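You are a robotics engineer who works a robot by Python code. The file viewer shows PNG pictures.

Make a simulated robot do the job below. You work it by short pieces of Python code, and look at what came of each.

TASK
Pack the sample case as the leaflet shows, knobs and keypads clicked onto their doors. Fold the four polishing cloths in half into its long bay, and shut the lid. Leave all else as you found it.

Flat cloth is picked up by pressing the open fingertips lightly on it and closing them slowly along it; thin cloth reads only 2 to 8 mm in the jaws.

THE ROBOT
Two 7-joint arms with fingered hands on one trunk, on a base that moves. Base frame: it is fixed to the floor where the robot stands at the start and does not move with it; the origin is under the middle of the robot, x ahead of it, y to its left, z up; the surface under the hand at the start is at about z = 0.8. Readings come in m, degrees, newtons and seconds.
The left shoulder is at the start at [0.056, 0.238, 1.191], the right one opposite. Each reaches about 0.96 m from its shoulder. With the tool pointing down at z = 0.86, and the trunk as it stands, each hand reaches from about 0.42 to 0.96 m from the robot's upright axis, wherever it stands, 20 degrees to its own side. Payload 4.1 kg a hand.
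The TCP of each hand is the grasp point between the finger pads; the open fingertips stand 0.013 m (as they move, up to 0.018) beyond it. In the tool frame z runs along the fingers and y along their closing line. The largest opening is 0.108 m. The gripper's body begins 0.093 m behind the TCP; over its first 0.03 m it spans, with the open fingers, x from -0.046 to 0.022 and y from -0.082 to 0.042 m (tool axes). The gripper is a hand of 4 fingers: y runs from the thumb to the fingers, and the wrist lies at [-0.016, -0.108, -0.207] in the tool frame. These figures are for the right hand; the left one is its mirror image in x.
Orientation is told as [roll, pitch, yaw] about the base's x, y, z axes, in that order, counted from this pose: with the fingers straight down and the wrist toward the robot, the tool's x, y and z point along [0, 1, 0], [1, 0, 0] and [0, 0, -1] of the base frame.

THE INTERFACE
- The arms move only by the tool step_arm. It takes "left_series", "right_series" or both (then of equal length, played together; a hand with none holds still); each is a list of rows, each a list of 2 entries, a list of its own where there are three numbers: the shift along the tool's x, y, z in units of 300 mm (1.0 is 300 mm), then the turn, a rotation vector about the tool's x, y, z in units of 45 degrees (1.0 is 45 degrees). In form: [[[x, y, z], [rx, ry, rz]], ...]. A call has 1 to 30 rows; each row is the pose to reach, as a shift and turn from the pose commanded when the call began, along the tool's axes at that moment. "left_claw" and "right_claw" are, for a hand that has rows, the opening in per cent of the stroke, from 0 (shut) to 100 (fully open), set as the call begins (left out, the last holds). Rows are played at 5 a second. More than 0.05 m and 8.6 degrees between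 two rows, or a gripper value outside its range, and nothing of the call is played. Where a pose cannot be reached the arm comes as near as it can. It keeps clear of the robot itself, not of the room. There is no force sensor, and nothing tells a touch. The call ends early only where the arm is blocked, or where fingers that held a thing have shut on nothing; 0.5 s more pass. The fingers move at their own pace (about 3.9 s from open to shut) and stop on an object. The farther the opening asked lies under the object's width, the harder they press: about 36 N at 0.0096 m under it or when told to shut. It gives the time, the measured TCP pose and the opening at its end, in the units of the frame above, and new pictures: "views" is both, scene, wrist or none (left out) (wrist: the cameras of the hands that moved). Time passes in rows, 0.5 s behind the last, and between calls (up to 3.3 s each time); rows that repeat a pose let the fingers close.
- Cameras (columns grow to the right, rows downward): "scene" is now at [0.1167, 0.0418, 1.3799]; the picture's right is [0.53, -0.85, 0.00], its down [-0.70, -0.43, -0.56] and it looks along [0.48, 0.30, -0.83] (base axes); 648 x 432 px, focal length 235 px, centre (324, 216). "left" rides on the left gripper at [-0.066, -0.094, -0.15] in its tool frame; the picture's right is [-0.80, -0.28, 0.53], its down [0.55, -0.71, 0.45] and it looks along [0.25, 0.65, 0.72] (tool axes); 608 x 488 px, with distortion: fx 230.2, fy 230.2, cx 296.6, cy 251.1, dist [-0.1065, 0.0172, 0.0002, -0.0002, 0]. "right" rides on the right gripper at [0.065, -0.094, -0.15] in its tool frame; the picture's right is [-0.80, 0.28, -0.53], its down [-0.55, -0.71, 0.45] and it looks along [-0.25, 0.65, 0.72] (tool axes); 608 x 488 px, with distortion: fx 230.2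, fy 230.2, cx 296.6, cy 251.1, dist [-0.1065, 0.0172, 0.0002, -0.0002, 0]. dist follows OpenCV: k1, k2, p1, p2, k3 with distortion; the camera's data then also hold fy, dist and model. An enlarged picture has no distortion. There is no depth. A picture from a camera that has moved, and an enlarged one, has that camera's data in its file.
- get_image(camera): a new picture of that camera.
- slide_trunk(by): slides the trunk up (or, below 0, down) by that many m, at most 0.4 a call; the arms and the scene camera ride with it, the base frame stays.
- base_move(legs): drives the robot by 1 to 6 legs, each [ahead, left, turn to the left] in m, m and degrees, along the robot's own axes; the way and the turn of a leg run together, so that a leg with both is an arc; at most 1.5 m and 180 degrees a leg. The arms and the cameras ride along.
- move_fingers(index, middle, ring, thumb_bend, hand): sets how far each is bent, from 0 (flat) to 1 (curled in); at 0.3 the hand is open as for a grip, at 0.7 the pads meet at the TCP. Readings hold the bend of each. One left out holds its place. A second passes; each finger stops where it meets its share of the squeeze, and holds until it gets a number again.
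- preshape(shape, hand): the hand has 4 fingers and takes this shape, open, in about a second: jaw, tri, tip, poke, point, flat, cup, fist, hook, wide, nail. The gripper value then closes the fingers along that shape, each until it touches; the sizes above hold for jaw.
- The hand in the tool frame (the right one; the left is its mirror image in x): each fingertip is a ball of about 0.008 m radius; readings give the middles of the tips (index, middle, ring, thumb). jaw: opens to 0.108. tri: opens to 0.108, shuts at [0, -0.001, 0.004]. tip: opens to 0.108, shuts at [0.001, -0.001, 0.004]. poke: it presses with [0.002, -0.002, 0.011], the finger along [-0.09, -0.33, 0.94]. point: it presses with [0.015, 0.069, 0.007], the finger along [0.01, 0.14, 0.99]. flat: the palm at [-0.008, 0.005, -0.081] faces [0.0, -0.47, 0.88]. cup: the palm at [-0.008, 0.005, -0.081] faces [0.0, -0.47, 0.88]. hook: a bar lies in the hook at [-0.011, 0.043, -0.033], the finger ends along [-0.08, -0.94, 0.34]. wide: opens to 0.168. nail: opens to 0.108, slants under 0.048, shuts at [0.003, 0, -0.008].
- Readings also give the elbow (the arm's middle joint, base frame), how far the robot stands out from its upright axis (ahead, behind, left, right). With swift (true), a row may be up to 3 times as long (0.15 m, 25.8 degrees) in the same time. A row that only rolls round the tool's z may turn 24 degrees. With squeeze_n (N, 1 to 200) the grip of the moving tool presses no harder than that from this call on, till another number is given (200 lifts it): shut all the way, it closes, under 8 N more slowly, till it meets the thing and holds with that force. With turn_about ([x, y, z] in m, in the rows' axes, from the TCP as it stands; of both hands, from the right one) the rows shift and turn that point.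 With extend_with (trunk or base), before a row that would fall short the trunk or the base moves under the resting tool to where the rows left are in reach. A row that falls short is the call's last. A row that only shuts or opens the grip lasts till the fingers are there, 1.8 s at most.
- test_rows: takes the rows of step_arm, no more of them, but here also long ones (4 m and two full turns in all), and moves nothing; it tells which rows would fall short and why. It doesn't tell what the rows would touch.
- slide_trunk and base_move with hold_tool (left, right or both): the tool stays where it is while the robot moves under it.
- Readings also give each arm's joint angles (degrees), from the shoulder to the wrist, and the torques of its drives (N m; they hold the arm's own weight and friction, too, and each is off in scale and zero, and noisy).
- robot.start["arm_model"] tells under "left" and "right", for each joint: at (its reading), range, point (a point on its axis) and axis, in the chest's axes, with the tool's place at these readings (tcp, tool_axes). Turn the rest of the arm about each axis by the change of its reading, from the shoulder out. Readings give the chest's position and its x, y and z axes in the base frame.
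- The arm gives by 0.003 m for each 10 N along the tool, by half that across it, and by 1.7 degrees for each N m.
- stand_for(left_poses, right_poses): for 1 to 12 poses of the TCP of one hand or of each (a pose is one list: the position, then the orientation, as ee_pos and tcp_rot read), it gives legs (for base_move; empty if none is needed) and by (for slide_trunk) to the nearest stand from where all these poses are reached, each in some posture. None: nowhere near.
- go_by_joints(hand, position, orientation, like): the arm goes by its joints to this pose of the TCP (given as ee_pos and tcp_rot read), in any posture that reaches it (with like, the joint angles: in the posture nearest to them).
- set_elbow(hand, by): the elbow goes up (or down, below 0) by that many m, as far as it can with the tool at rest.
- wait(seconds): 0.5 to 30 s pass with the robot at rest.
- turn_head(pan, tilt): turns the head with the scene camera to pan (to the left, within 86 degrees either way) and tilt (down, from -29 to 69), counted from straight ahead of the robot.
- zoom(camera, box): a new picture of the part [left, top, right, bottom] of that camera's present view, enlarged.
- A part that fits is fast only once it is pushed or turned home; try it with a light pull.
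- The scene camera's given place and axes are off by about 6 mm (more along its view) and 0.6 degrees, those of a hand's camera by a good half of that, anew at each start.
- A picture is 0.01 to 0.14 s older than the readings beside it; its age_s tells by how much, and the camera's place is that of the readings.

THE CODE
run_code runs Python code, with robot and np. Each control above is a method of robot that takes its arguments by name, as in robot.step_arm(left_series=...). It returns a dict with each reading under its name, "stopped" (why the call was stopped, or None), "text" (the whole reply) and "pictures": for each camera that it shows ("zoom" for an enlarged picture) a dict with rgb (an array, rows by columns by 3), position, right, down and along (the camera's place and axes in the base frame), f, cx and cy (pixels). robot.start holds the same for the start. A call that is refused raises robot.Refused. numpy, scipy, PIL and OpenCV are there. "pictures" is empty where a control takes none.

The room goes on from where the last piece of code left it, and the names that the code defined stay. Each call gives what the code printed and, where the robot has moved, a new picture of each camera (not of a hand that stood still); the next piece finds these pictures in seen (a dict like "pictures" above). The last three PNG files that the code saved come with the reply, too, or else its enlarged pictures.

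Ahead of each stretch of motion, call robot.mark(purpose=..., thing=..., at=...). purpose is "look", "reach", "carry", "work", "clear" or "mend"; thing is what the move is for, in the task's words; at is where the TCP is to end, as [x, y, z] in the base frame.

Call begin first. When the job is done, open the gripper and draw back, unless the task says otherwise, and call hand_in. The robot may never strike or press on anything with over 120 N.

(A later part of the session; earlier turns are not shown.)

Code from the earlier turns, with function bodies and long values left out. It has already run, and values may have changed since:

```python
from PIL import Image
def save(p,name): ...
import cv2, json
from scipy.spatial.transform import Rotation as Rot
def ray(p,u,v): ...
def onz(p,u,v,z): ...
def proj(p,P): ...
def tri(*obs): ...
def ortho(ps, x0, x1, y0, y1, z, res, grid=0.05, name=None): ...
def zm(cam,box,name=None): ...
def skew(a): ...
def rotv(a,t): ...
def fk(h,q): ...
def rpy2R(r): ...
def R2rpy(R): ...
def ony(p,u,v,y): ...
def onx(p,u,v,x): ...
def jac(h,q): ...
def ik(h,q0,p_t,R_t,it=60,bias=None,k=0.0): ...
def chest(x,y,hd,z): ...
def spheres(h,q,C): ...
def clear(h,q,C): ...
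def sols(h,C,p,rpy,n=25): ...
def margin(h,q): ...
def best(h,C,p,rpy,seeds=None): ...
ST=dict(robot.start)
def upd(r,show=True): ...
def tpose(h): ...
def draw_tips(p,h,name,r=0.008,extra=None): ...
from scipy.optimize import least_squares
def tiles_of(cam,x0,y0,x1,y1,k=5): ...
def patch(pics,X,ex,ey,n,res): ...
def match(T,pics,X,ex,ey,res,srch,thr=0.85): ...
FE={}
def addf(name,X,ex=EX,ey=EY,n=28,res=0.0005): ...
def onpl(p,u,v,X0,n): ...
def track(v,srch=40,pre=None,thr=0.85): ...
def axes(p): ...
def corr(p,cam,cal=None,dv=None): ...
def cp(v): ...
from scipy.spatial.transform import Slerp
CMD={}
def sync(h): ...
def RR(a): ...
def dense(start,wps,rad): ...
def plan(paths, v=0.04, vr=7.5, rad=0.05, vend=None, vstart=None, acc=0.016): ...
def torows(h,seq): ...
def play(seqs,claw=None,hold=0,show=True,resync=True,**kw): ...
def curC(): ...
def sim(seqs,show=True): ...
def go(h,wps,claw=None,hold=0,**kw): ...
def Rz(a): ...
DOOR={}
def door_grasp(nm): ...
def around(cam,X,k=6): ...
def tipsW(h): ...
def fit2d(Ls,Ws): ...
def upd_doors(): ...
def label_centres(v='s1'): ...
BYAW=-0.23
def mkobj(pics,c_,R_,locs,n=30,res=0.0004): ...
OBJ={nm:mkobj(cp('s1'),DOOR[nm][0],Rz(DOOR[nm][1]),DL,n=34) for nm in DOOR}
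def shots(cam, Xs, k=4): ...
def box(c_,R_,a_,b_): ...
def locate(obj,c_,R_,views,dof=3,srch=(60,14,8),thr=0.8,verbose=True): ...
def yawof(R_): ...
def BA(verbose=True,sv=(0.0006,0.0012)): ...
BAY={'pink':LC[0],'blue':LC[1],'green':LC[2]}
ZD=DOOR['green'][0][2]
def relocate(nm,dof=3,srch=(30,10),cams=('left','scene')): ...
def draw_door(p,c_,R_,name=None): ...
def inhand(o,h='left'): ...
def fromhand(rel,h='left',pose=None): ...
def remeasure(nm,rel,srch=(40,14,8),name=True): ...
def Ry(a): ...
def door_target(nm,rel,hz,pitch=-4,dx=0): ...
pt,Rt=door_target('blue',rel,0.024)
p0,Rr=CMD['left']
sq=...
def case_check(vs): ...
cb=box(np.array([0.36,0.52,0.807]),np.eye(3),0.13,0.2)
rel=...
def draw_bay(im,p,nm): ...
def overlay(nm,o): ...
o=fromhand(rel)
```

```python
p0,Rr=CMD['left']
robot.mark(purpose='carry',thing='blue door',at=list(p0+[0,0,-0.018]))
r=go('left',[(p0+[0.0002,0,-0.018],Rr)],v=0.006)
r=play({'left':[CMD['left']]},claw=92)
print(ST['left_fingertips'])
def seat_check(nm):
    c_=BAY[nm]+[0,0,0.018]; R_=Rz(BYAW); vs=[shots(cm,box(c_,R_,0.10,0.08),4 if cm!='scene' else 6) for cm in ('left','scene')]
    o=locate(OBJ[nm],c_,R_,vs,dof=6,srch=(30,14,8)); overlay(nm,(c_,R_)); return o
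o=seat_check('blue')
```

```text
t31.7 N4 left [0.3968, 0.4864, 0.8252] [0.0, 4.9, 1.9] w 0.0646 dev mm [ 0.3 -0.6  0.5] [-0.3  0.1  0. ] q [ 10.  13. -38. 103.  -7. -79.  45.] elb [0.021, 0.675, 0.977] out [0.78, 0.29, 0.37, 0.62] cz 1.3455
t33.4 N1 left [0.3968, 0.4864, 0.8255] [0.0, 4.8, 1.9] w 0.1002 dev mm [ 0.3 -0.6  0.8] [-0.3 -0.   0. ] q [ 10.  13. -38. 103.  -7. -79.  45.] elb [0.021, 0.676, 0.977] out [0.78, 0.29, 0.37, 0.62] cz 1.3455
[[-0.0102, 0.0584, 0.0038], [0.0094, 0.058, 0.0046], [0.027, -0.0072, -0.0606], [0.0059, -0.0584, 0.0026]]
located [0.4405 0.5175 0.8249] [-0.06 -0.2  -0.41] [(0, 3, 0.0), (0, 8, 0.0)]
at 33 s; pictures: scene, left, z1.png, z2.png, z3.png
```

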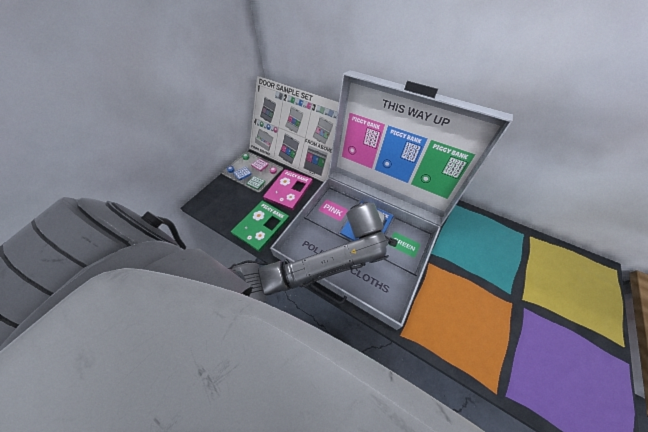

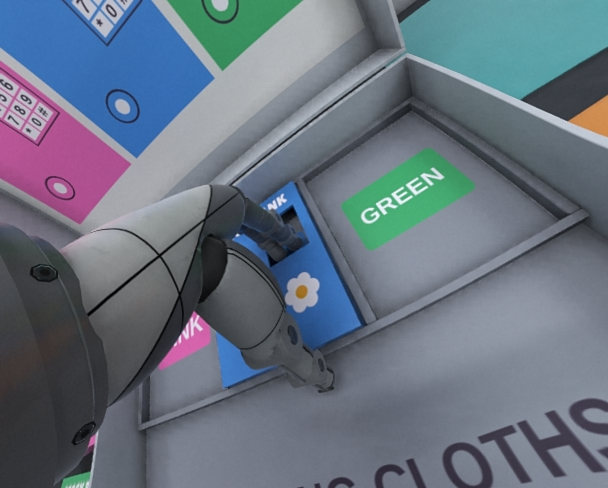

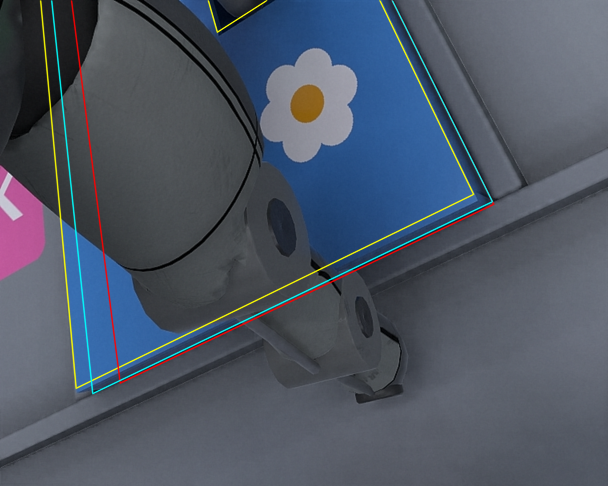

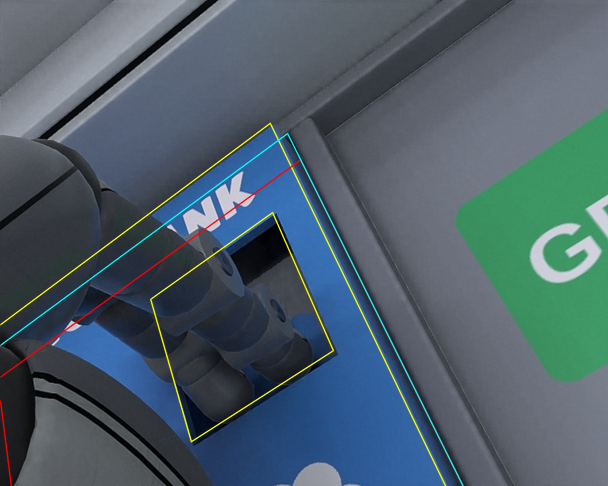

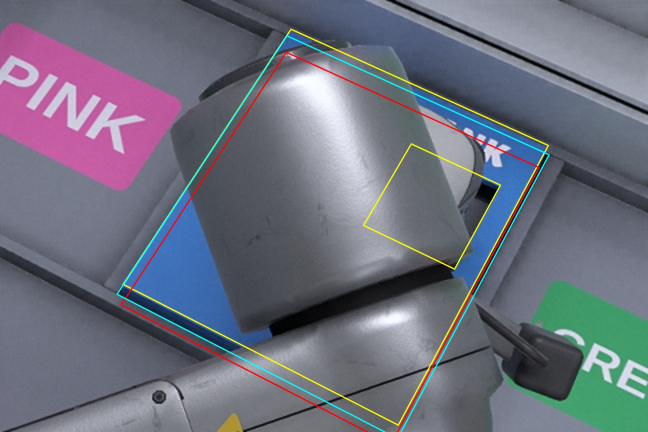

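```python
relocate('green',cams=('scene',)); g,yw=door_grasp('green'); print(g,yw)
sync('left'); p0,Rr=CMD['left']
robot.mark(purpose='reach',thing='green door',at=[g[0],g[1],0.819])
sq=plan({'left':[(p0+[0,0,0.025],Rr,0.015),([p0[0]-0.02,p0[1]+0.04,0.895],Rr),([g[0]+0.01,g[1]-0.005,0.895],yw),([g[0],g[1],0.843],yw,0.025)]},rad=0.04); sim(sq)
r=play(sq,claw=94)
vs=relocate('green'); print(door_grasp('green'),ST['left_fingertips'])
c_=BAY['blue']+[0,0,0.018]; o=locate(OBJ['blue'],c_,Rz(BYAW),[shots(cm,box(c_,np.eye(3),0.10,0.08),4 if cm!='scene' else 6) for cm in ('left','scene')],dof=6,srch=(14,8))
ortho(vs[0],0.12,0.36,0.74,0.97,ZD,0.0004,grid=0.02,name='o1.png');
```

```text
located [0.2482 0.8494 0.8197] [ 0.   -0.   -2.19] [(0, 0, 0.0), (0, 1, 0.1), (0, 2, 0.0), (0, 3, 0.0), (0, 4, 0.0), (0, 5, 0.0), (0, 6, 0.0), (0, 7, 0.0), (0, 8, 0.0)]
[0.2057 0.8174 0.8197] -2.1889124076707294
sim left N 15 q end [-33.  43.  -5. 125.  22. -47.  21.] clear wall/lid/z/body [0.248 0.135 0.04  0.086] margin 11 err 0.0002
every row is in reach
left fingertips at the last pose, as now bent (base frame): [[0.264, 0.805, 0.84], [0.264, 0.824, 0.84], [0.2, 0.844, 0.904], [0.148, 0.827, 0.841]]
t37.4 N15 left [0.2059, 0.8175, 0.8439] [0.2, 0.2, -2.0] w 0.1017 dev mm [0.2 0.1 0.9] [0.2 0.2 0.2] q [-32.  43.  -6. 125.  22. -48.  22.] elb [-0.239, 0.861, 1.101] out [0.78, 0.29, 0.57, 0.62] cz 1.345
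located [0.2481 0.8491 0.8197] [ 0.   -0.   -2.03] [(0, 3, 0.1), (1, 3, 0.1), (1, 4, 0.0), (1, 7, 0.0), (1, 8, 0.0)]
(array([0.2056, 0.817 , 0.8197]), np.float64(-2.034095703503765)) [[-0.01, 0.0591, 0.0042], [0.0085, 0.0593, 0.0039], [0.0266, -0.0077, -0.0608], [0.0078, -0.0593, 0.0031]]
located [0.4407 0.5184 0.8252] [ 0.04  0.06 -0.41] [(0, 0, 0.2), (0, 1, 0.1), (0, 2, 0.2), (0, 3, 0.1), (0, 4, 0.1), (0, 5, 0.1), (0, 6, 0.1), (0, 7, 0.1), (0, 8, 0.1), (1, 0, 0.1), (1, 1, 0.2), (1, 2, 0.1), (1, 3, 0.1), (1, 4, 0.1), (1, 5, 0.2), (1, 6, 0.2), (1, 7, 0.2), (1, 8, 0.2)]
at 37 s; pictures: scene, left, o1.png
```

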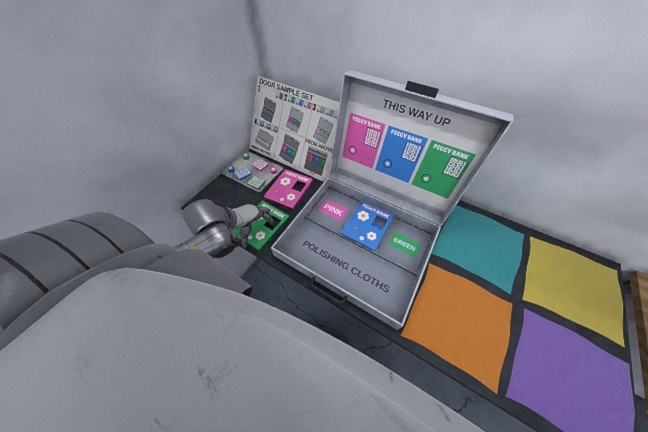

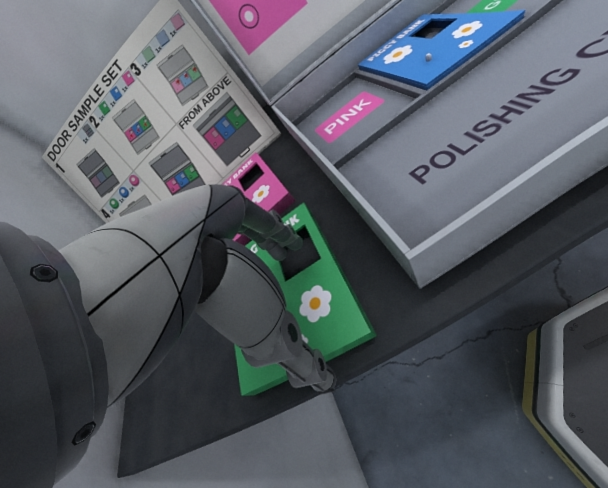

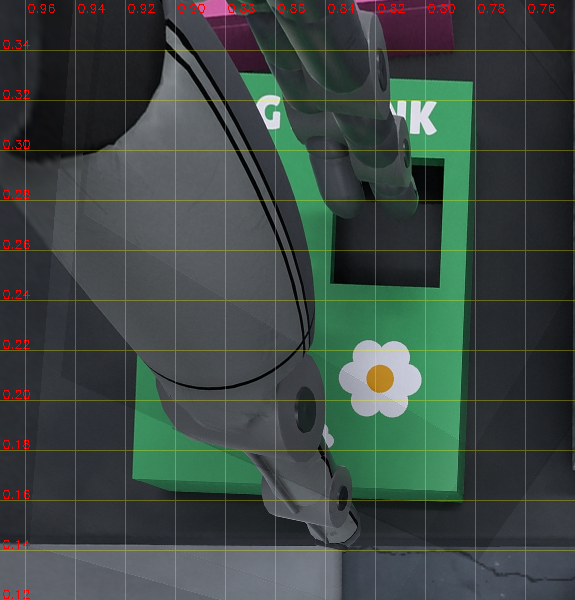

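```python
REL0=rel
def door_pick(nm):
    g,yw=door_grasp(nm); sync('left')
    go('left',[([g[0],g[1],0.819],yw)],v=0.012)
    if abs(ST['left_ee_pos'][2]-0.819)>0.0025: print('not down'); return False
    r=play({'left':[CMD['left']]},claw=50,squeeze_n=15)
    if r['stopped']: return False
    robot.mark(purpose='carry',thing=nm+' door',at=list(BAY[nm]+[-0.045,-0.032,0.019]))
    p0,Rr=CMD['left']; go('left',[(p0+[0,0,0.03],Rr)],v=0.012,vend=0.008); print(ST['left_fingertips']); return True
if door_pick('green'):
    o,rel,vs=remeasure('green',REL0,srch=(50,20,8))
```

```text
t38.4 N3 left [0.2063, 0.8171, 0.8191] [-0.3, 0.1, -2.5] w 0.1017 dev mm [0.7 0.1 0.1] [-0.3  0.1 -0.5] q [-32.  42.  -7. 122.  21. -45.  20.] elb [-0.236, 0.855, 1.094] out [0.78, 0.29, 0.56, 0.62] cz 1.345
t39.9 N1 left [0.2057, 0.8165, 0.8189] [-0.3, 0.1, -2.5] w 0.0768 dev mm [ 0.1 -0.5 -0.1] [-0.3  0.1 -0.5] q [-32.  42.  -7. 122.  21. -45.  20.] elb [-0.237, 0.854, 1.093] out [0.78, 0.29, 0.56, 0.62] cz 1.345
t41.0 N3 left [0.2051, 0.8168, 0.8491] [-0.3, 0.1, -2.5] w 0.0752 dev mm [-0.5 -0.2  0.1] [-0.3  0.1 -0.5] q [-33.  44.  -5. 126.  23. -48.  22.] elb [-0.24, 0.866, 1.107] out [0.78, 0.29, 0.57, 0.62] cz 1.345
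[[-0.0084, 0.0452, 0.0034], [0.0094, 0.0449, 0.004], [0.0277, -0.0029, -0.0713], [0.005, -0.0453, 0.0031]]
located [0.247  0.8482 0.851 ] [-1.57 -0.85 -2.68] [(0, 3, 0.1), (1, 3, 0.1), (1, 5, 0.0), (1, 6, 0.0), (1, 7, 0.0), (1, 8, 0.0)]
at 41 s; pictures: scene, left, z1.png, z3.png
```

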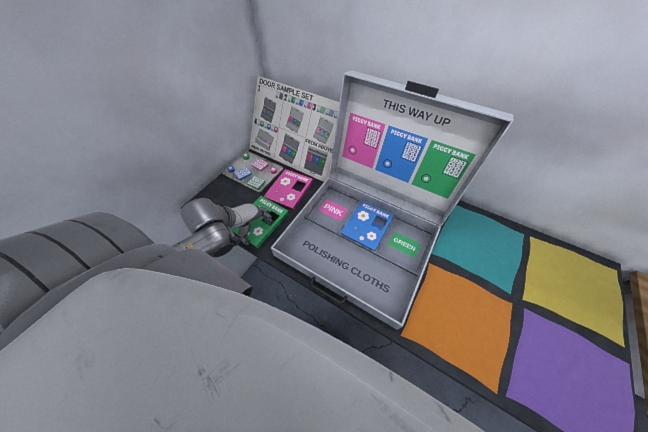

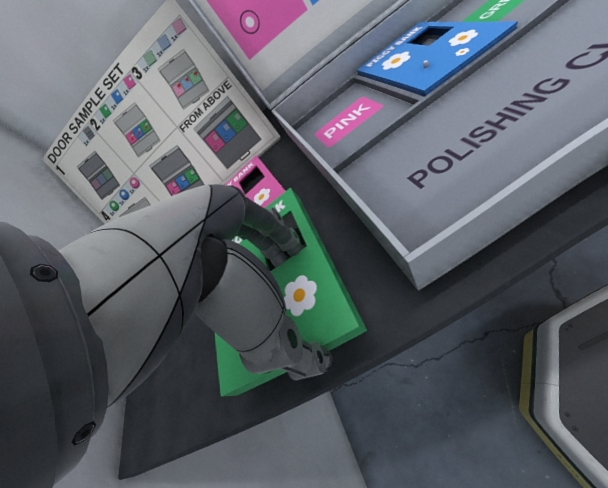

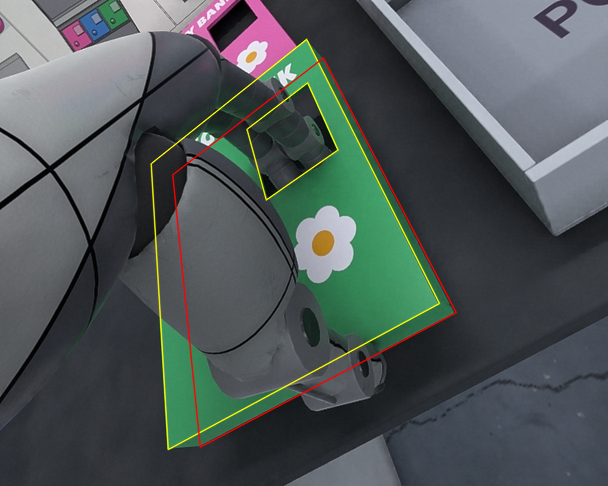

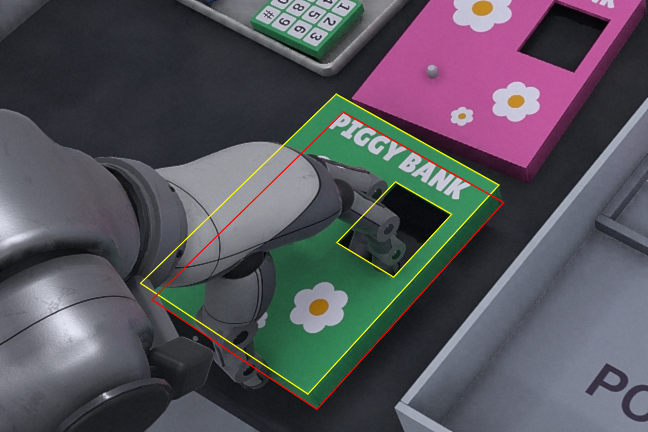

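```python
pt,Rt=door_target('green',rel,0.026,pitch=-0.5); print(pt,R2rpy(Rt))
sync('left'); p0,Rr=CMD['left']
sq=plan({'left':[([p0[0]+0.005,p0[1]-0.003,0.905],Rr),([p0[0]+0.09,p0[1]-0.12,0.905],Rr),([pt[0]-0.01,pt[1]+0.03,0.905],Rt),([pt[0]-0.001,pt[1]+0.002,0.885],Rt,0.02),(pt,Rt,0.012)]},v=0.035,acc=0.01); sim(sq)
r=play(sq)
print(ST['left_fingertips'])
o=fromhand(rel); overlay('green',o); print(o[0]+o[1]@np.array([-0.082,0,-0.018]),Rot.from_matrix(o[1]).as_euler('xyz',degrees=True),BAY['green'])
case_check([shots('left',cb,3),shots('scene',cb,5)])
```

```text
[0.4007 0.3443 0.8486] [ 1.2702  0.4428 -0.0193]
sim left N 22 q end [ 16.   1. -48.  93. -18. -82.  54.] clear wall/lid/z/body [0.241 0.14  0.043 0.04 ] margin 10 err 0.0002
every row is in reach
left fingertips at the last pose, as now bent (base frame): [[0.448, 0.336, 0.843], [0.447, 0.354, 0.843], [0.399, 0.37, 0.919], [0.357, 0.35, 0.844]]
t45.9 N22 left [0.4025, 0.3445, 0.8471] [1.6, 0.2, 0.0] w 0.065 dev mm [ 1.8  0.2 -1.5] [ 0.3 -0.2  0. ] q [ 23.   8. -58.  95. -11. -84.  65.] elb [0.099, 0.628, 0.999] out [0.78, 0.29, 0.32, 0.63] cz 1.3455
[[-0.0102, 0.0429, 0.0039], [0.009, 0.0363, 0.0045], [0.0277, -0.0029, -0.0713], [0.0037, -0.0417, 0.0035]]
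[0.3613 0.378  0.831 ] [ 0.3308 -0.7416 -0.2162] [0.4414 0.3774 0.8065]
left case shift mm []
scene case shift mm [[0.3, 0.0], [0.3, -0.1], [0.3, -0.0]]
at 46 s; pictures: scene, left, z1.png, z2.png, z3.png
```

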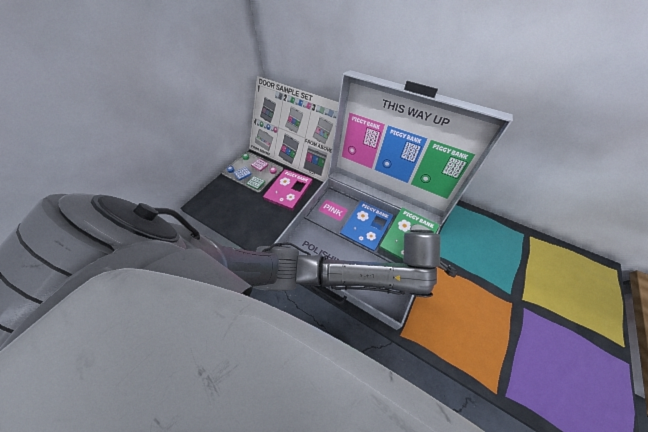

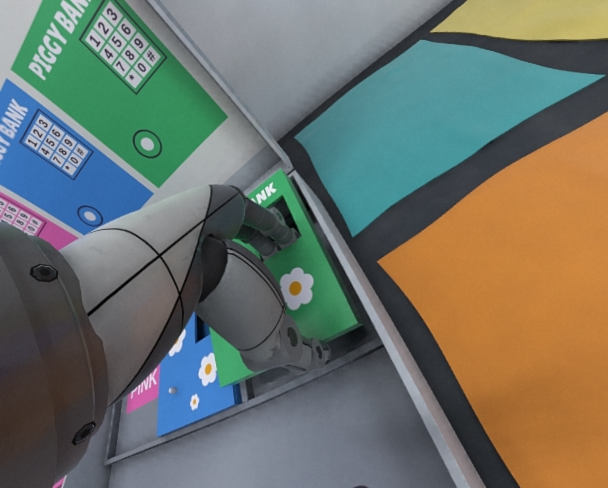

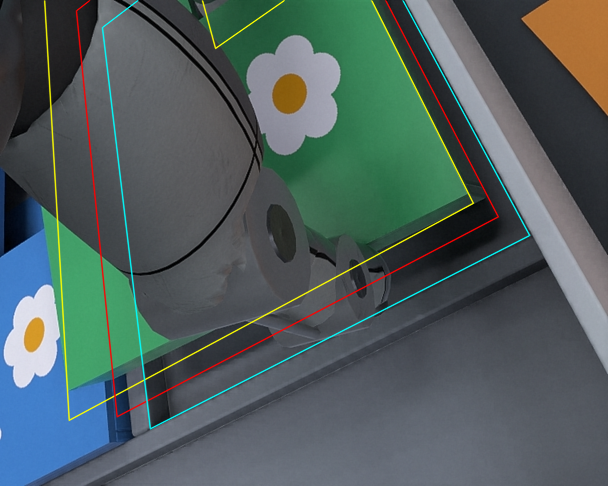

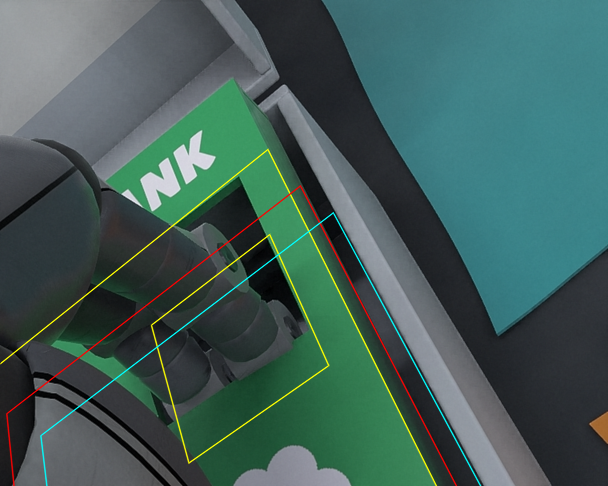

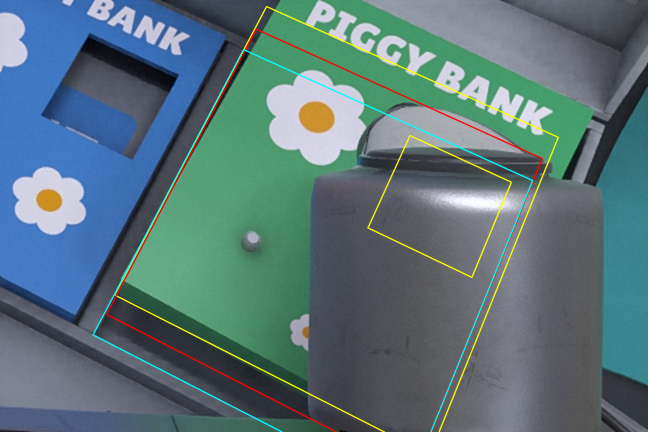

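```python
o,rel,vs=remeasure('green',REL0,srch=(30,14,8),name=False); overlay('green',o)
print(o[0]+o[1]@np.array([-0.082,0,-0.018]),rel[0],REL0[0])
print('corners top',[o[0]+o[1]@np.array([0.082,s_*0.065,0]) for s_ in(-1,1)],'bottom',[o[0]+o[1]@np.array([0.082,s_*0.065,-0.018]) for s_ in(-1,1)])
print(door_target('green',rel,0.02)[0],R2rpy(door_target('green',rel,0.02)[1]))
```

```text
located [0.4485 0.3752 0.8605] [  0.1  -10.29  -2.46] [(0, 3, 0.1), (0, 8, 0.3), (1, 0, 0.1), (1, 1, 0.0), (1, 2, 0.2), (1, 5, 0.1), (1, 6, 0.1), (1, 7, 0.1), (1, 8, 0.1)]
[0.3711 0.3785 0.8282] [ 0.031   0.046  -0.0127] [ 0.0301  0.0442 -0.0151]
corners top [array([0.5264, 0.3068, 0.8751]), array([0.5319, 0.4366, 0.8753])] bottom [array([0.5296, 0.3066, 0.8573]), array([0.5351, 0.4365, 0.8576])]
[0.3939 0.345  0.8418] [1.7721 6.485  2.231 ]
at 46 s; pictures: z1.png, z2.png, z3.png
```

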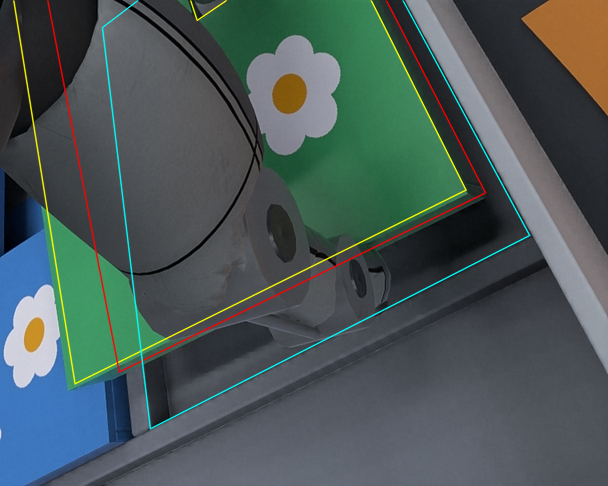

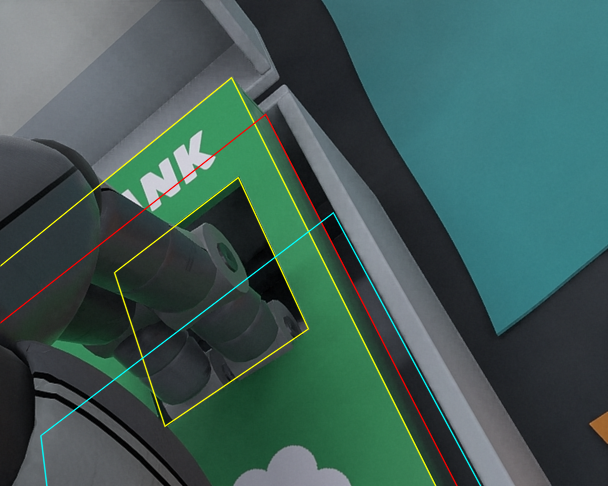

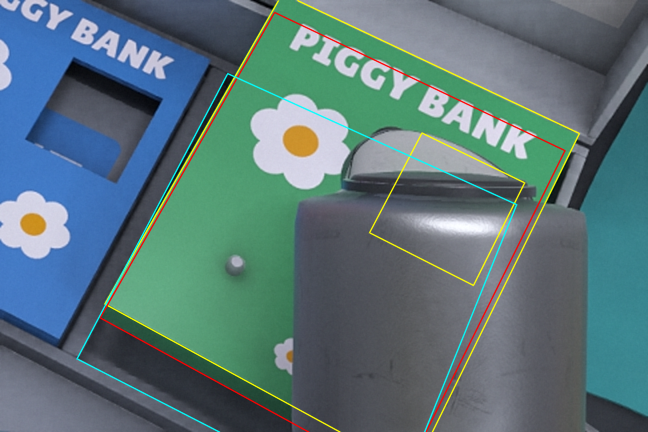

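```python
pt,Rt=door_target('green',rel,0.019,pitch=-4.5); sync('left'); p0,Rr=CMD['left']
r=go('left',[([pt[0]+0.001,pt[1],p0[2]],Slerp([0,1],Rot.from_matrix([Rr,Rt]))(0.25).as_matrix()),(pt,Rt)],v=0.008,rad=0.003)
o,rel,vs=remeasure('green',rel,srch=(30,14,8),name=False); overlay('green',o)
print(o[0]+o[1]@np.array([-0.082,0,-0.018]),rel[0],ST['left_fingertips'])
```

```text
t48.2 N5 left [0.3943, 0.3453, 0.8405] [1.8, 5.9, 2.4] w 0.0646 dev mm [ 0.5  0.3 -0.6] [ 0.1 -0.1  0.2] q [ 24.   7. -56.  94.  -6. -88.  65.] elb [0.103, 0.618, 1.001] out [0.78, 0.29, 0.32, 0.63] cz 1.3458
located [0.4405 0.3777 0.8499] [ 0.55 -4.37 -0.14] [(0, 3, 0.6), (0, 8, 0.3), (1, 0, 0.1), (1, 1, 0.1), (1, 2, 0.2), (1, 4, 0.2), (1, 5, 0.1), (1, 6, 0.1)]
[0.3601 0.378  0.8257] [ 0.0308  0.0463 -0.0133] [[-0.0105, 0.0413, 0.0042], [0.009, 0.0363, 0.0045], [0.0277, -0.0029, -0.0713], [0.0037, -0.0417, 0.0035]]
at 48 s; pictures: scene, left, z1.png, z2.png, z3.png
```

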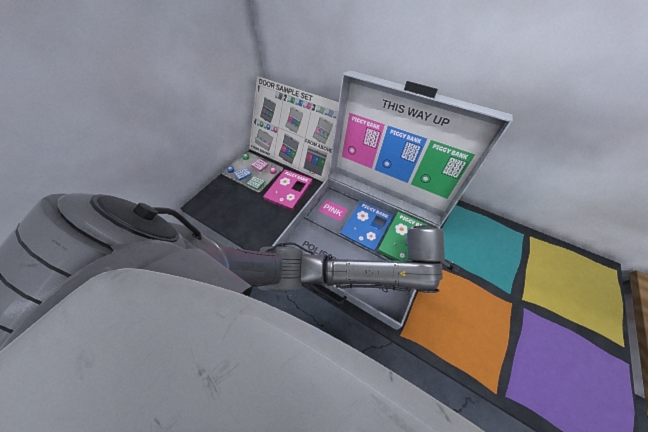

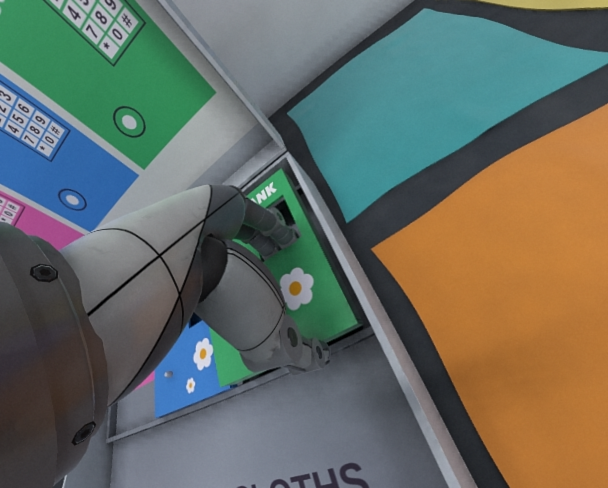

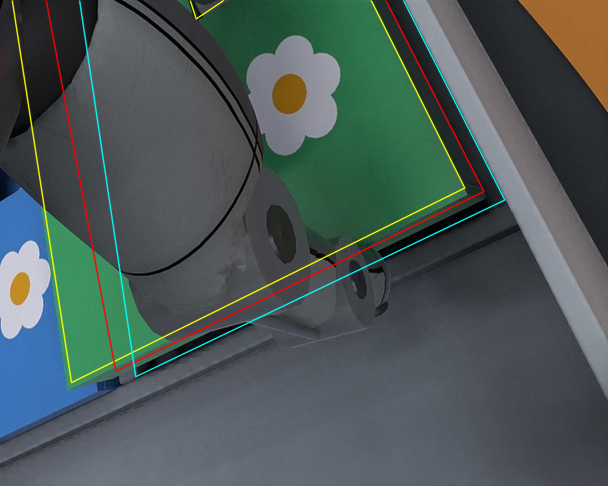

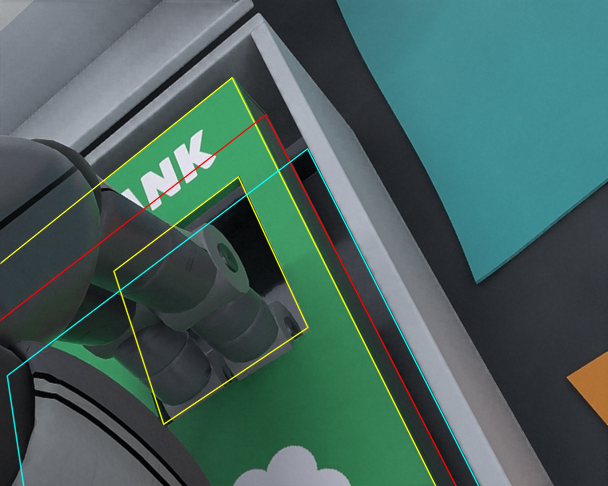

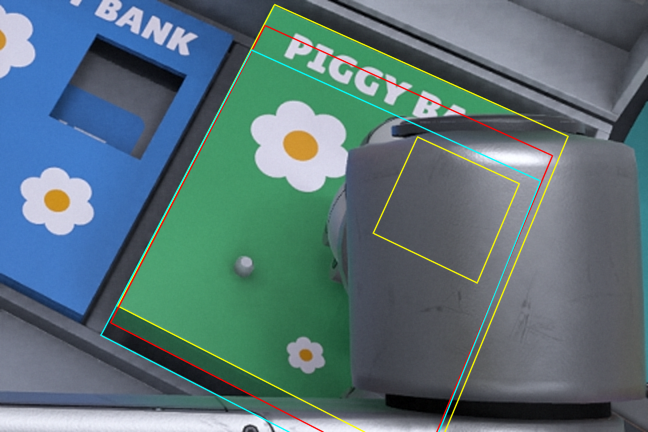

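```python
p0,Rr=CMD['left']
r=go('left',[(p0+[0.0001,-0.0004,-0.0145],Rr)],v=0.006)
r=play({'left':[CMD['left']]},claw=92)
o=seat_check('green')
```

```text
t49.3 N3 left [0.3942, 0.345, 0.8264] [1.8, 5.9, 2.4] w 0.0646 dev mm [ 0.3  0.4 -0.2] [ 0.1 -0.1  0.2] q [ 23.   6. -56.  92.  -6. -86.  65.] elb [0.1, 0.618, 1.0] out [0.78, 0.29, 0.31, 0.63] cz 1.3458
t50.9 N1 left [0.3943, 0.3452, 0.8267] [1.8, 5.9, 2.4] w 0.0995 dev mm [0.4 0.6 0.1] [ 0.1 -0.1  0.2] q [ 23.   6. -56.  92.  -6. -86.  65.] elb [0.1, 0.618, 1.0] out [0.78, 0.29, 0.31, 0.63] cz 1.3458
located [0.4413 0.3766 0.8232] [ 0.29 -0.23 -0.27] [(0, 3, 0.8), (0, 8, 0.4), (1, 0, 0.0), (1, 1, 0.1), (1, 2, 0.1), (1, 4, 0.2), (1, 5, 0.1), (1, 6, 0.1)]
at 51 s; pictures: scene, left, z1.png, z2.png, z3.png
```

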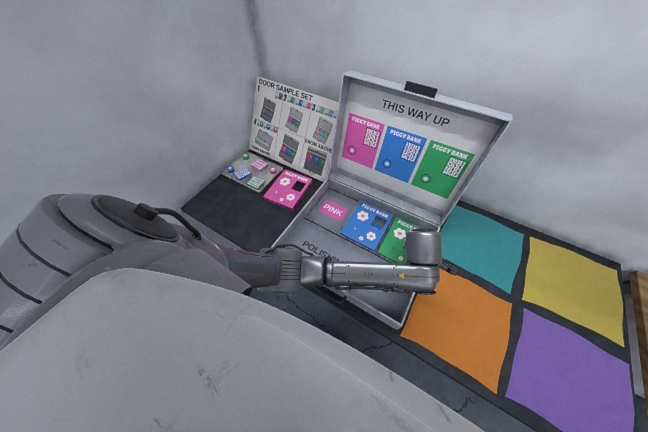

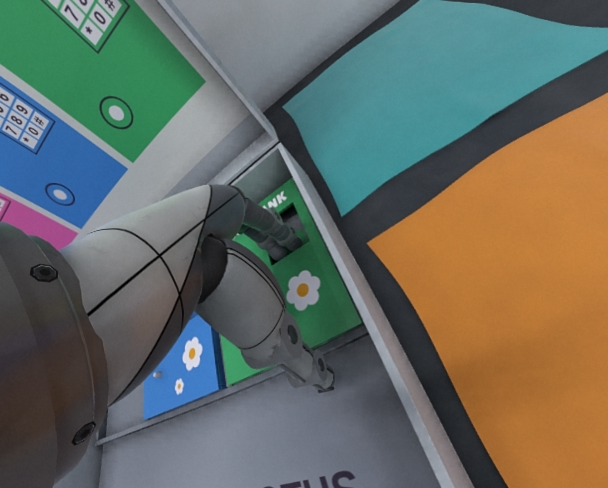

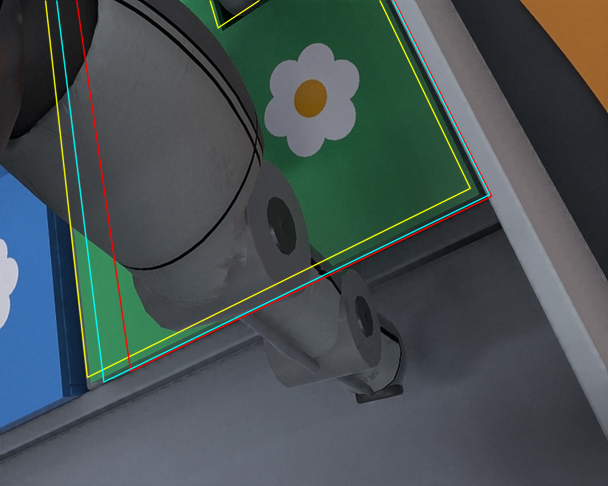

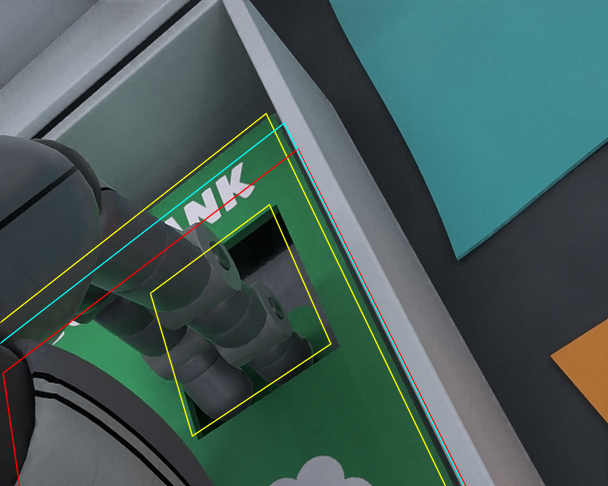

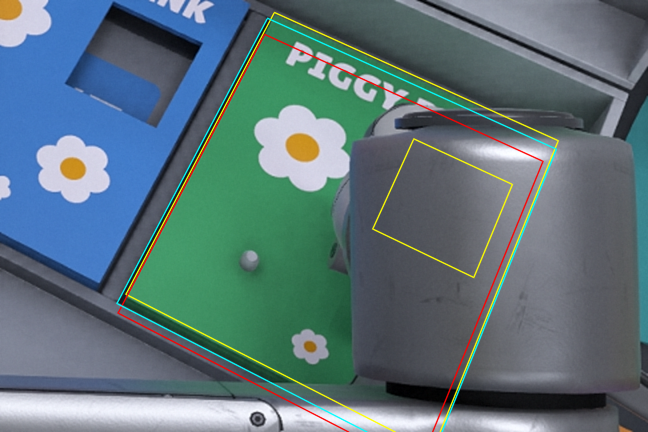

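```python
relocate('pink',cams=('scene',)); g,yw=door_grasp('pink'); print(g,yw)
sync('left'); p0,Rr=CMD['left']
robot.mark(purpose='reach',thing='pink door',at=[g[0],g[1],0.819])
sq=plan({'left':[(p0+[0,0,0.025],Rr,0.015),([p0[0],p0[1]+0.05,0.895],Rr),([g[0],g[1]-0.005,0.895],yw),([g[0],g[1],0.843],yw,0.025)]},rad=0.04); sim(sq)
r=play(sq,claw=94)
vs=relocate('pink'); print(door_grasp('pink'),ST['left_fingertips'])
c_=BAY['green']+[0,0,0.018]; o=locate(OBJ['green'],c_,Rz(BYAW),[shots(cm,box(c_,np.eye(3),0.10,0.08),4 if cm!='scene' else 6) for cm in ('left','scene')],dof=6,srch=(14,8))
ortho(vs[0],0.32,0.56,0.74,0.97,ZD,0.0004,grid=0.02,name='o1.png');
```

```text
located [0.4386 0.8639 0.8193] [ 0.   -0.    5.48] [(0, 0, 0.0), (0, 1, 0.0), (0, 2, 0.0), (0, 3, 0.0), (0, 4, 0.0), (0, 5, 0.0), (0, 6, 0.0), (0, 7, 0.0), (0, 8, 0.0)]
[0.4007 0.8265 0.8193] 5.47917561195439
sim left N 18 q end [ -1.  50. -22. 104.  23. -52.  39.] clear wall/lid/z/body [0.217 0.136 0.041 0.083] margin 20 err 0.0002
every row is in reach
left fingertips at the last pose, as now bent (base frame): [[0.458, 0.822, 0.837], [0.457, 0.842, 0.837], [0.39, 0.853, 0.901], [0.342, 0.828, 0.839]]
t55.5 N18 left [0.4007, 0.8266, 0.8416] [-0.3, 0.2, 5.3] w 0.1007 dev mm [ 0.   0.1 -1.4] [-0.3  0.2 -0.2] q [ -0.  51. -23. 104.  23. -51.  41.] elb [-0.042, 0.903, 1.095] out [0.78, 0.29, 0.61, 0.62] cz 1.3454
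located [0.4383 0.8633 0.8193] [-0.    0.    5.94] [(0, 3, 0.6), (1, 3, 0.6), (1, 8, 0.0)]
(array([0.4007, 0.8256, 0.8193]), np.float64(5.94085625350079)) [[-0.0111, 0.0577, 0.0041], [0.0096, 0.0587, 0.004], [0.0274, -0.0078, -0.0595], [0.0071, -0.0581, 0.0032]]
located [0.4404 0.3766 0.8246] [ 0.07  0.06 -0.23] [(1, 0, 0.0), (1, 1, 0.0), (1, 2, 0.0), (1, 3, 0.0), (1, 4, 0.0), (1, 5, 0.0), (1, 6, 0.0), (1, 7, 0.0), (1, 8, 0.0)]
at 56 s; pictures: scene, left, o1.png
```

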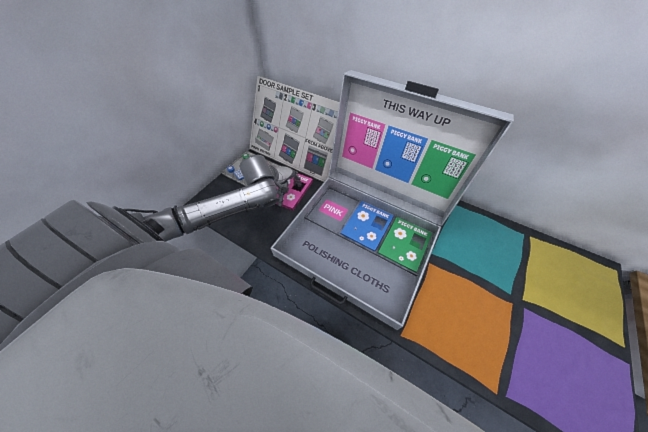

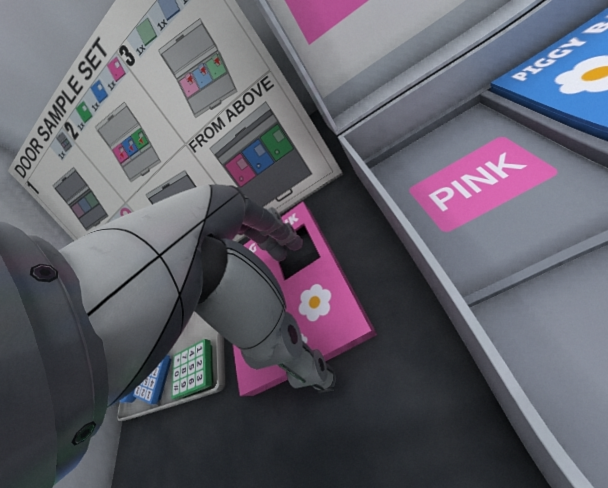

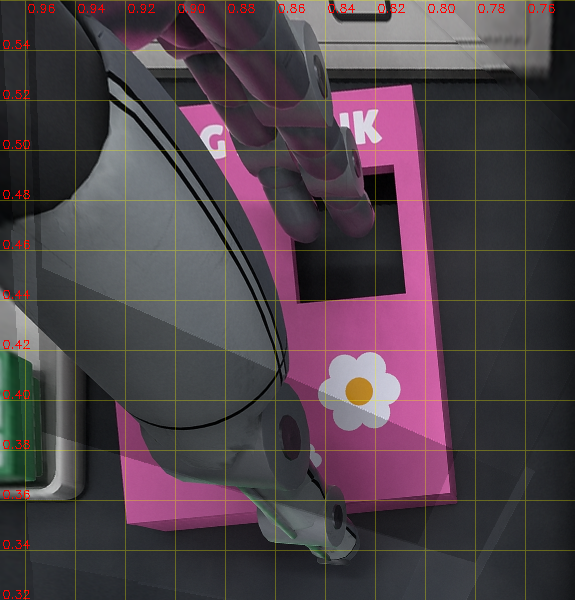

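```python
REL1=rel
DOOR['pink']=(np.array([0.4384,0.8634,0.8195]),5.5)
if door_pick('pink'):
    o,rel,vs=remeasure('pink',REL0,srch=(50,20,8))
```

```text
t56.6 N3 left [0.4007, 0.8265, 0.8195] [0.4, 0.0, 5.8] w 0.1007 dev mm [0.2 0.5 0.5] [0.4 0.  0.3] q [ -0.  49. -24. 101.  20. -49.  41.] elb [-0.042, 0.892, 1.083] out [0.78, 0.29, 0.6, 0.62] cz 1.3454
t58.1 N1 left [0.4009, 0.8258, 0.819] [0.4, 0.1, 5.8] w 0.0765 dev mm [ 0.4 -0.2  0. ] [0.4 0.1 0.3] q [ -0.  49. -24. 101.  20. -49.  41.] elb [-0.041, 0.891, 1.082] out [0.78, 0.29, 0.6, 0.62] cz 1.3453
t59.2 N3 left [0.4003, 0.8259, 0.8495] [0.4, 0.1, 5.8] w 0.0763 dev mm [-0.2 -0.1  0.5] [0.4 0.1 0.3] q [ -0.  52. -23. 106.  22. -52.  43.] elb [-0.041, 0.906, 1.099] out [0.78, 0.29, 0.62, 0.62] cz 1.3447
[[-0.0103, 0.0457, 0.0036], [0.0087, 0.0464, 0.0035], [0.027, -0.0033, -0.0707], [0.0045, -0.0454, 0.0031]]
locate: too few 1
at 59 s; pictures: scene, left, z1.png, z3.png
```

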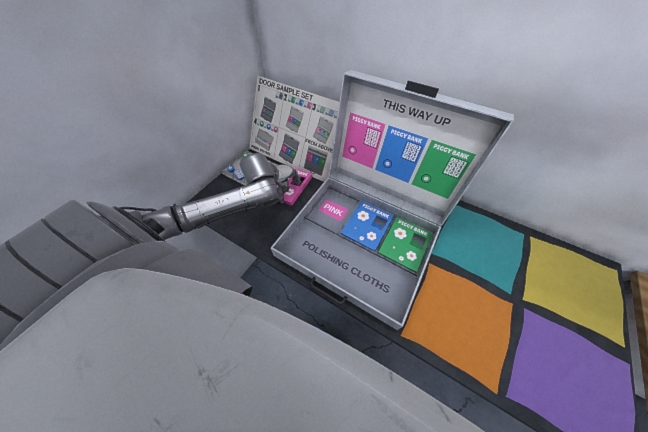

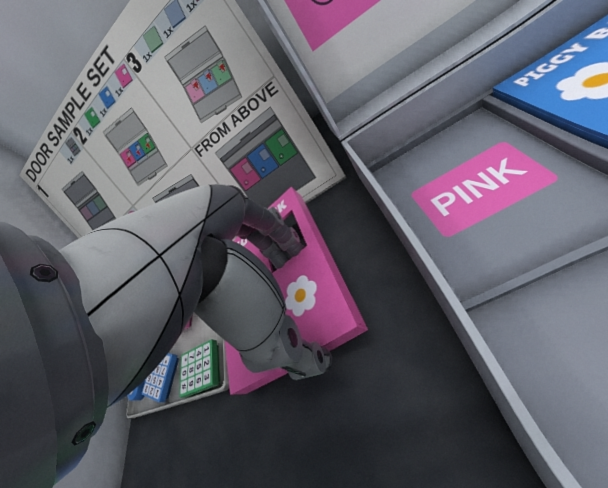

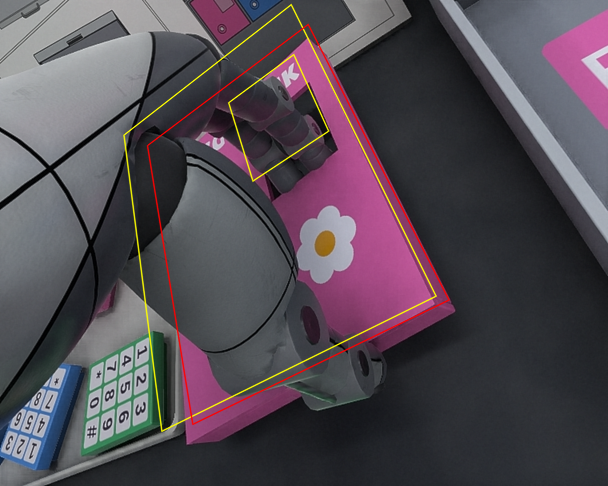

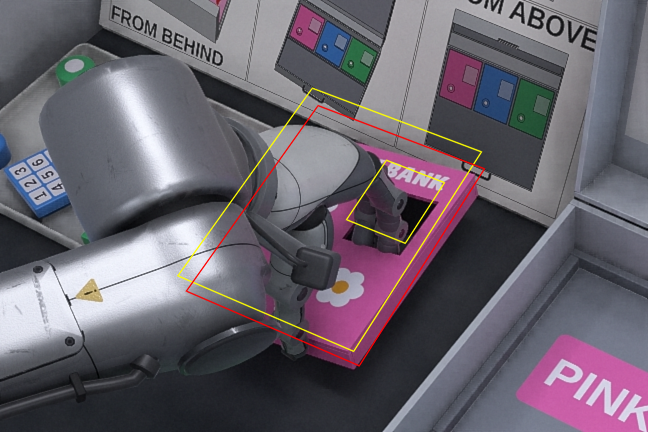

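```python
pl=corr(zm('left',[170,170,410,410]),'left'); c_,R_=fromhand(REL0); ps=corr(around('scene',c_,6),'scene')
def pnp(obs,c_,R_):
    ob=[(np.array(l,float),*ray(p,*uv)) for p,uv,l in obs]
    f=lambda x:np.concatenate([np.cross(d,c_+x[:3]+Rot.from_rotvec(x[3:]).as_matrix()@R_@l-o) for l,o,d in ob])/0.0005
    s=least_squares(f,np.zeros(6),x_scale=[.001]*3+[.01]*3,loss='soft_l1'); c2,R2=c_+s.x[:3],Rot.from_rotvec(s.x[3:]).as_matrix()@R_
    print('pnp',c2,Rot.from_matrix(R2).as_euler('xyz',degrees=True),np.round(np.linalg.norm(f(s.x).reshape(-1,3),axis=1)*0.5,1)); return c2,R2
MF=FE['door_p2']['loc']; print(MF)
o=pnp([(pl,(305,39),(.082,-.065,0)),(pl,(440,301),(-.082,-.065,0)),(pl,(187,442),(-.082,.065,-.018)),(pl,(338,151),(-.0006,-.0548,0)),(pl,(275,200),(-.0006,-.0113,0)),(ps,(343,237),(-.0006,-.0113,0)),(ps,(411,262),(-.0006,-.0548,0)),(ps,(480,170),(.082,-.065,0))],c_,R_)
draw_door(pl,*o,'z1.png');draw_door(ps,*o,'z3.png')
print([o[0]+o[1]@np.array([a_*0.082,0.065,-0.018]) for a_ in(-1,1)])
```

```text
[-0.0377 -0.0325  0.    ]
pnp [0.44   0.8633 0.8524] [ 5.1066 -3.6523  5.6108] [0.8 1.1 1.5 1.1 5.3 3.  5.5 3.6]
[array([0.3528, 0.9214, 0.8351]), array([0.5157, 0.9374, 0.8455])]
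at 59 s; pictures: z1.png, z3.png
```

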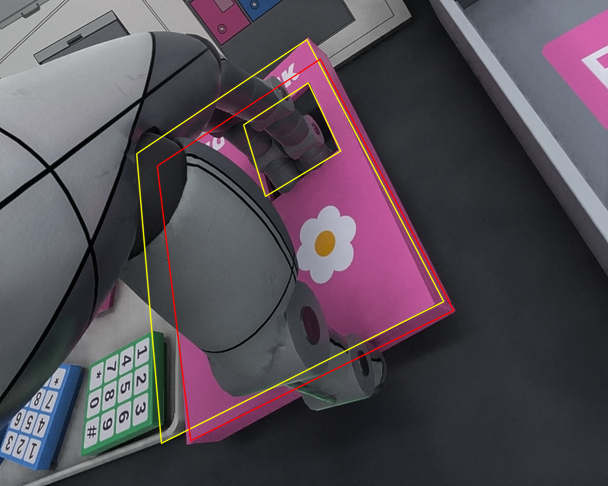

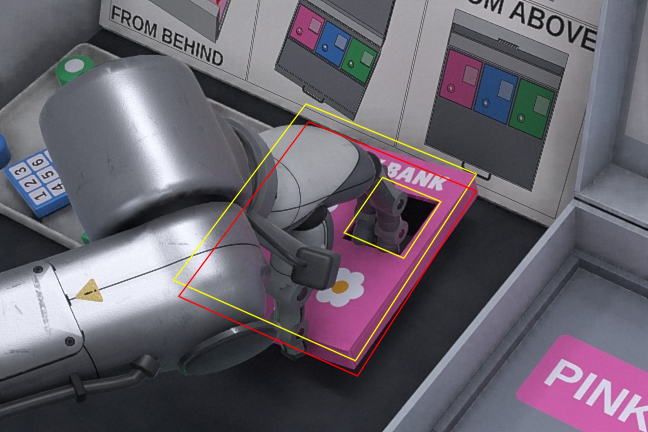

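```python
o=pnp([(pl,(305,39),(.082,-.065,0)),(pl,(436,302),(-.082,-.065,0)),(pl,(187,442),(-.082,.065,0)),(pl,(325,244),MF),(pl,(338,151),(-.0006,-.0548,0)),(ps,(343,237),(-.0006,-.0113,0)),(ps,(340,287),MF),(ps,(411,262),(-.0006,-.0548,0))],c_,R_)
o,rel,vs=remeasure('pink',inhand(o),srch=(14,8))
print([o[0]+o[1]@np.array([a_*0.082,0.065,-0.018]) for a_ in(-1,1)])
```

```text
pnp [0.4395 0.8641 0.8454] [-4.327  -2.1013  5.2422] [0.  0.4 0.2 0.5 0.3 0.5 1.5 7.2]
located [0.4399 0.8645 0.8446] [-4.17 -1.13  5.46] [(0, 3, 0.0), (1, 8, 0.0)]
[array([0.3527, 0.9199, 0.8203]), array([0.516 , 0.9355, 0.8235])]
at 59 s; pictures: z1.png, z3.png
```

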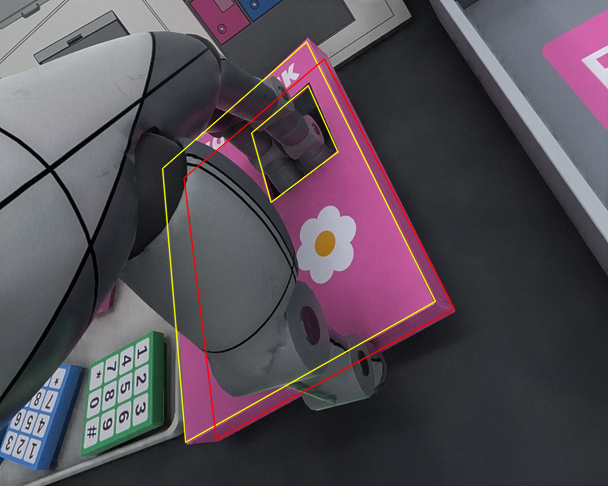

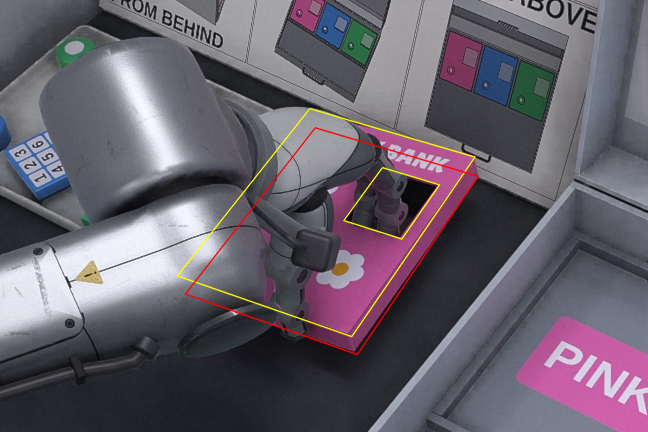

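```python
pt,Rt=door_target('pink',rel,0.03,pitch=-1,dx=-0.002); print(pt,R2rpy(Rt))
sync('left'); p0,Rr=CMD['left']; Rm=Slerp([0,1],Rot.from_matrix([Rr,Rt]))(0.5).as_matrix()
sq=plan({'left':[([p0[0]-0.008,p0[1]-0.003,0.908],Rm),([pt[0]-0.006,pt[1]+0.002,0.908],Rt),([pt[0]-0.002,pt[1],0.875],Rt,0.02),(pt,Rt,0.012)]},v=0.035,acc=0.01,rad=0.025); sim(sq)
r=play(sq); print(ST['left_fingertips'])
o,rel2,vs=remeasure('pink',rel,srch=(40,14,8),name=False); overlay('pink',o)
print(o[0]+o[1]@np.array([-0.082,0,-0.018]),rel2[0],rel[0])
```

```text
[0.397  0.6248 0.8584] [4.567  0.1979 0.1964]
sim left N 12 q end [  9.  37. -40. 114.   3. -73.  51.] clear wall/lid/z/body [0.198 0.146 0.059 0.194] margin 22 err 0.0002
every row is in reach
left fingertips at the last pose, as now bent (base frame): [[0.441, 0.615, 0.854], [0.442, 0.634, 0.855], [0.392, 0.646, 0.931], [0.35, 0.63, 0.856]]
t62.2 N12 left [0.3964, 0.6241, 0.8586] [4.3, -0.1, 0.0] w 0.0749 dev mm [-0.6 -0.7  0.2] [-0.3 -0.3 -0.2] q [  8.  37. -40. 114.   2. -73.  51.] elb [0.012, 0.824, 1.035] out [0.78, 0.29, 0.53, 0.62] cz 1.3454
[[-0.0103, 0.0457, 0.0036], [0.0094, 0.0464, 0.0043], [0.027, -0.0033, -0.0707], [0.0045, -0.0454, 0.0031]]
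located [0.4403 0.6582 0.8561] [-0.25 -1.18 -1.25] [(0, 3, 0.0), (1, 8, 0.0)]
[0.3587 0.6599 0.8365] [0.0338 0.0439 0.0051] [0.0343 0.0434 0.0051]
at 62 s; pictures: scene, left, z1.png, z2.png, z3.png
```

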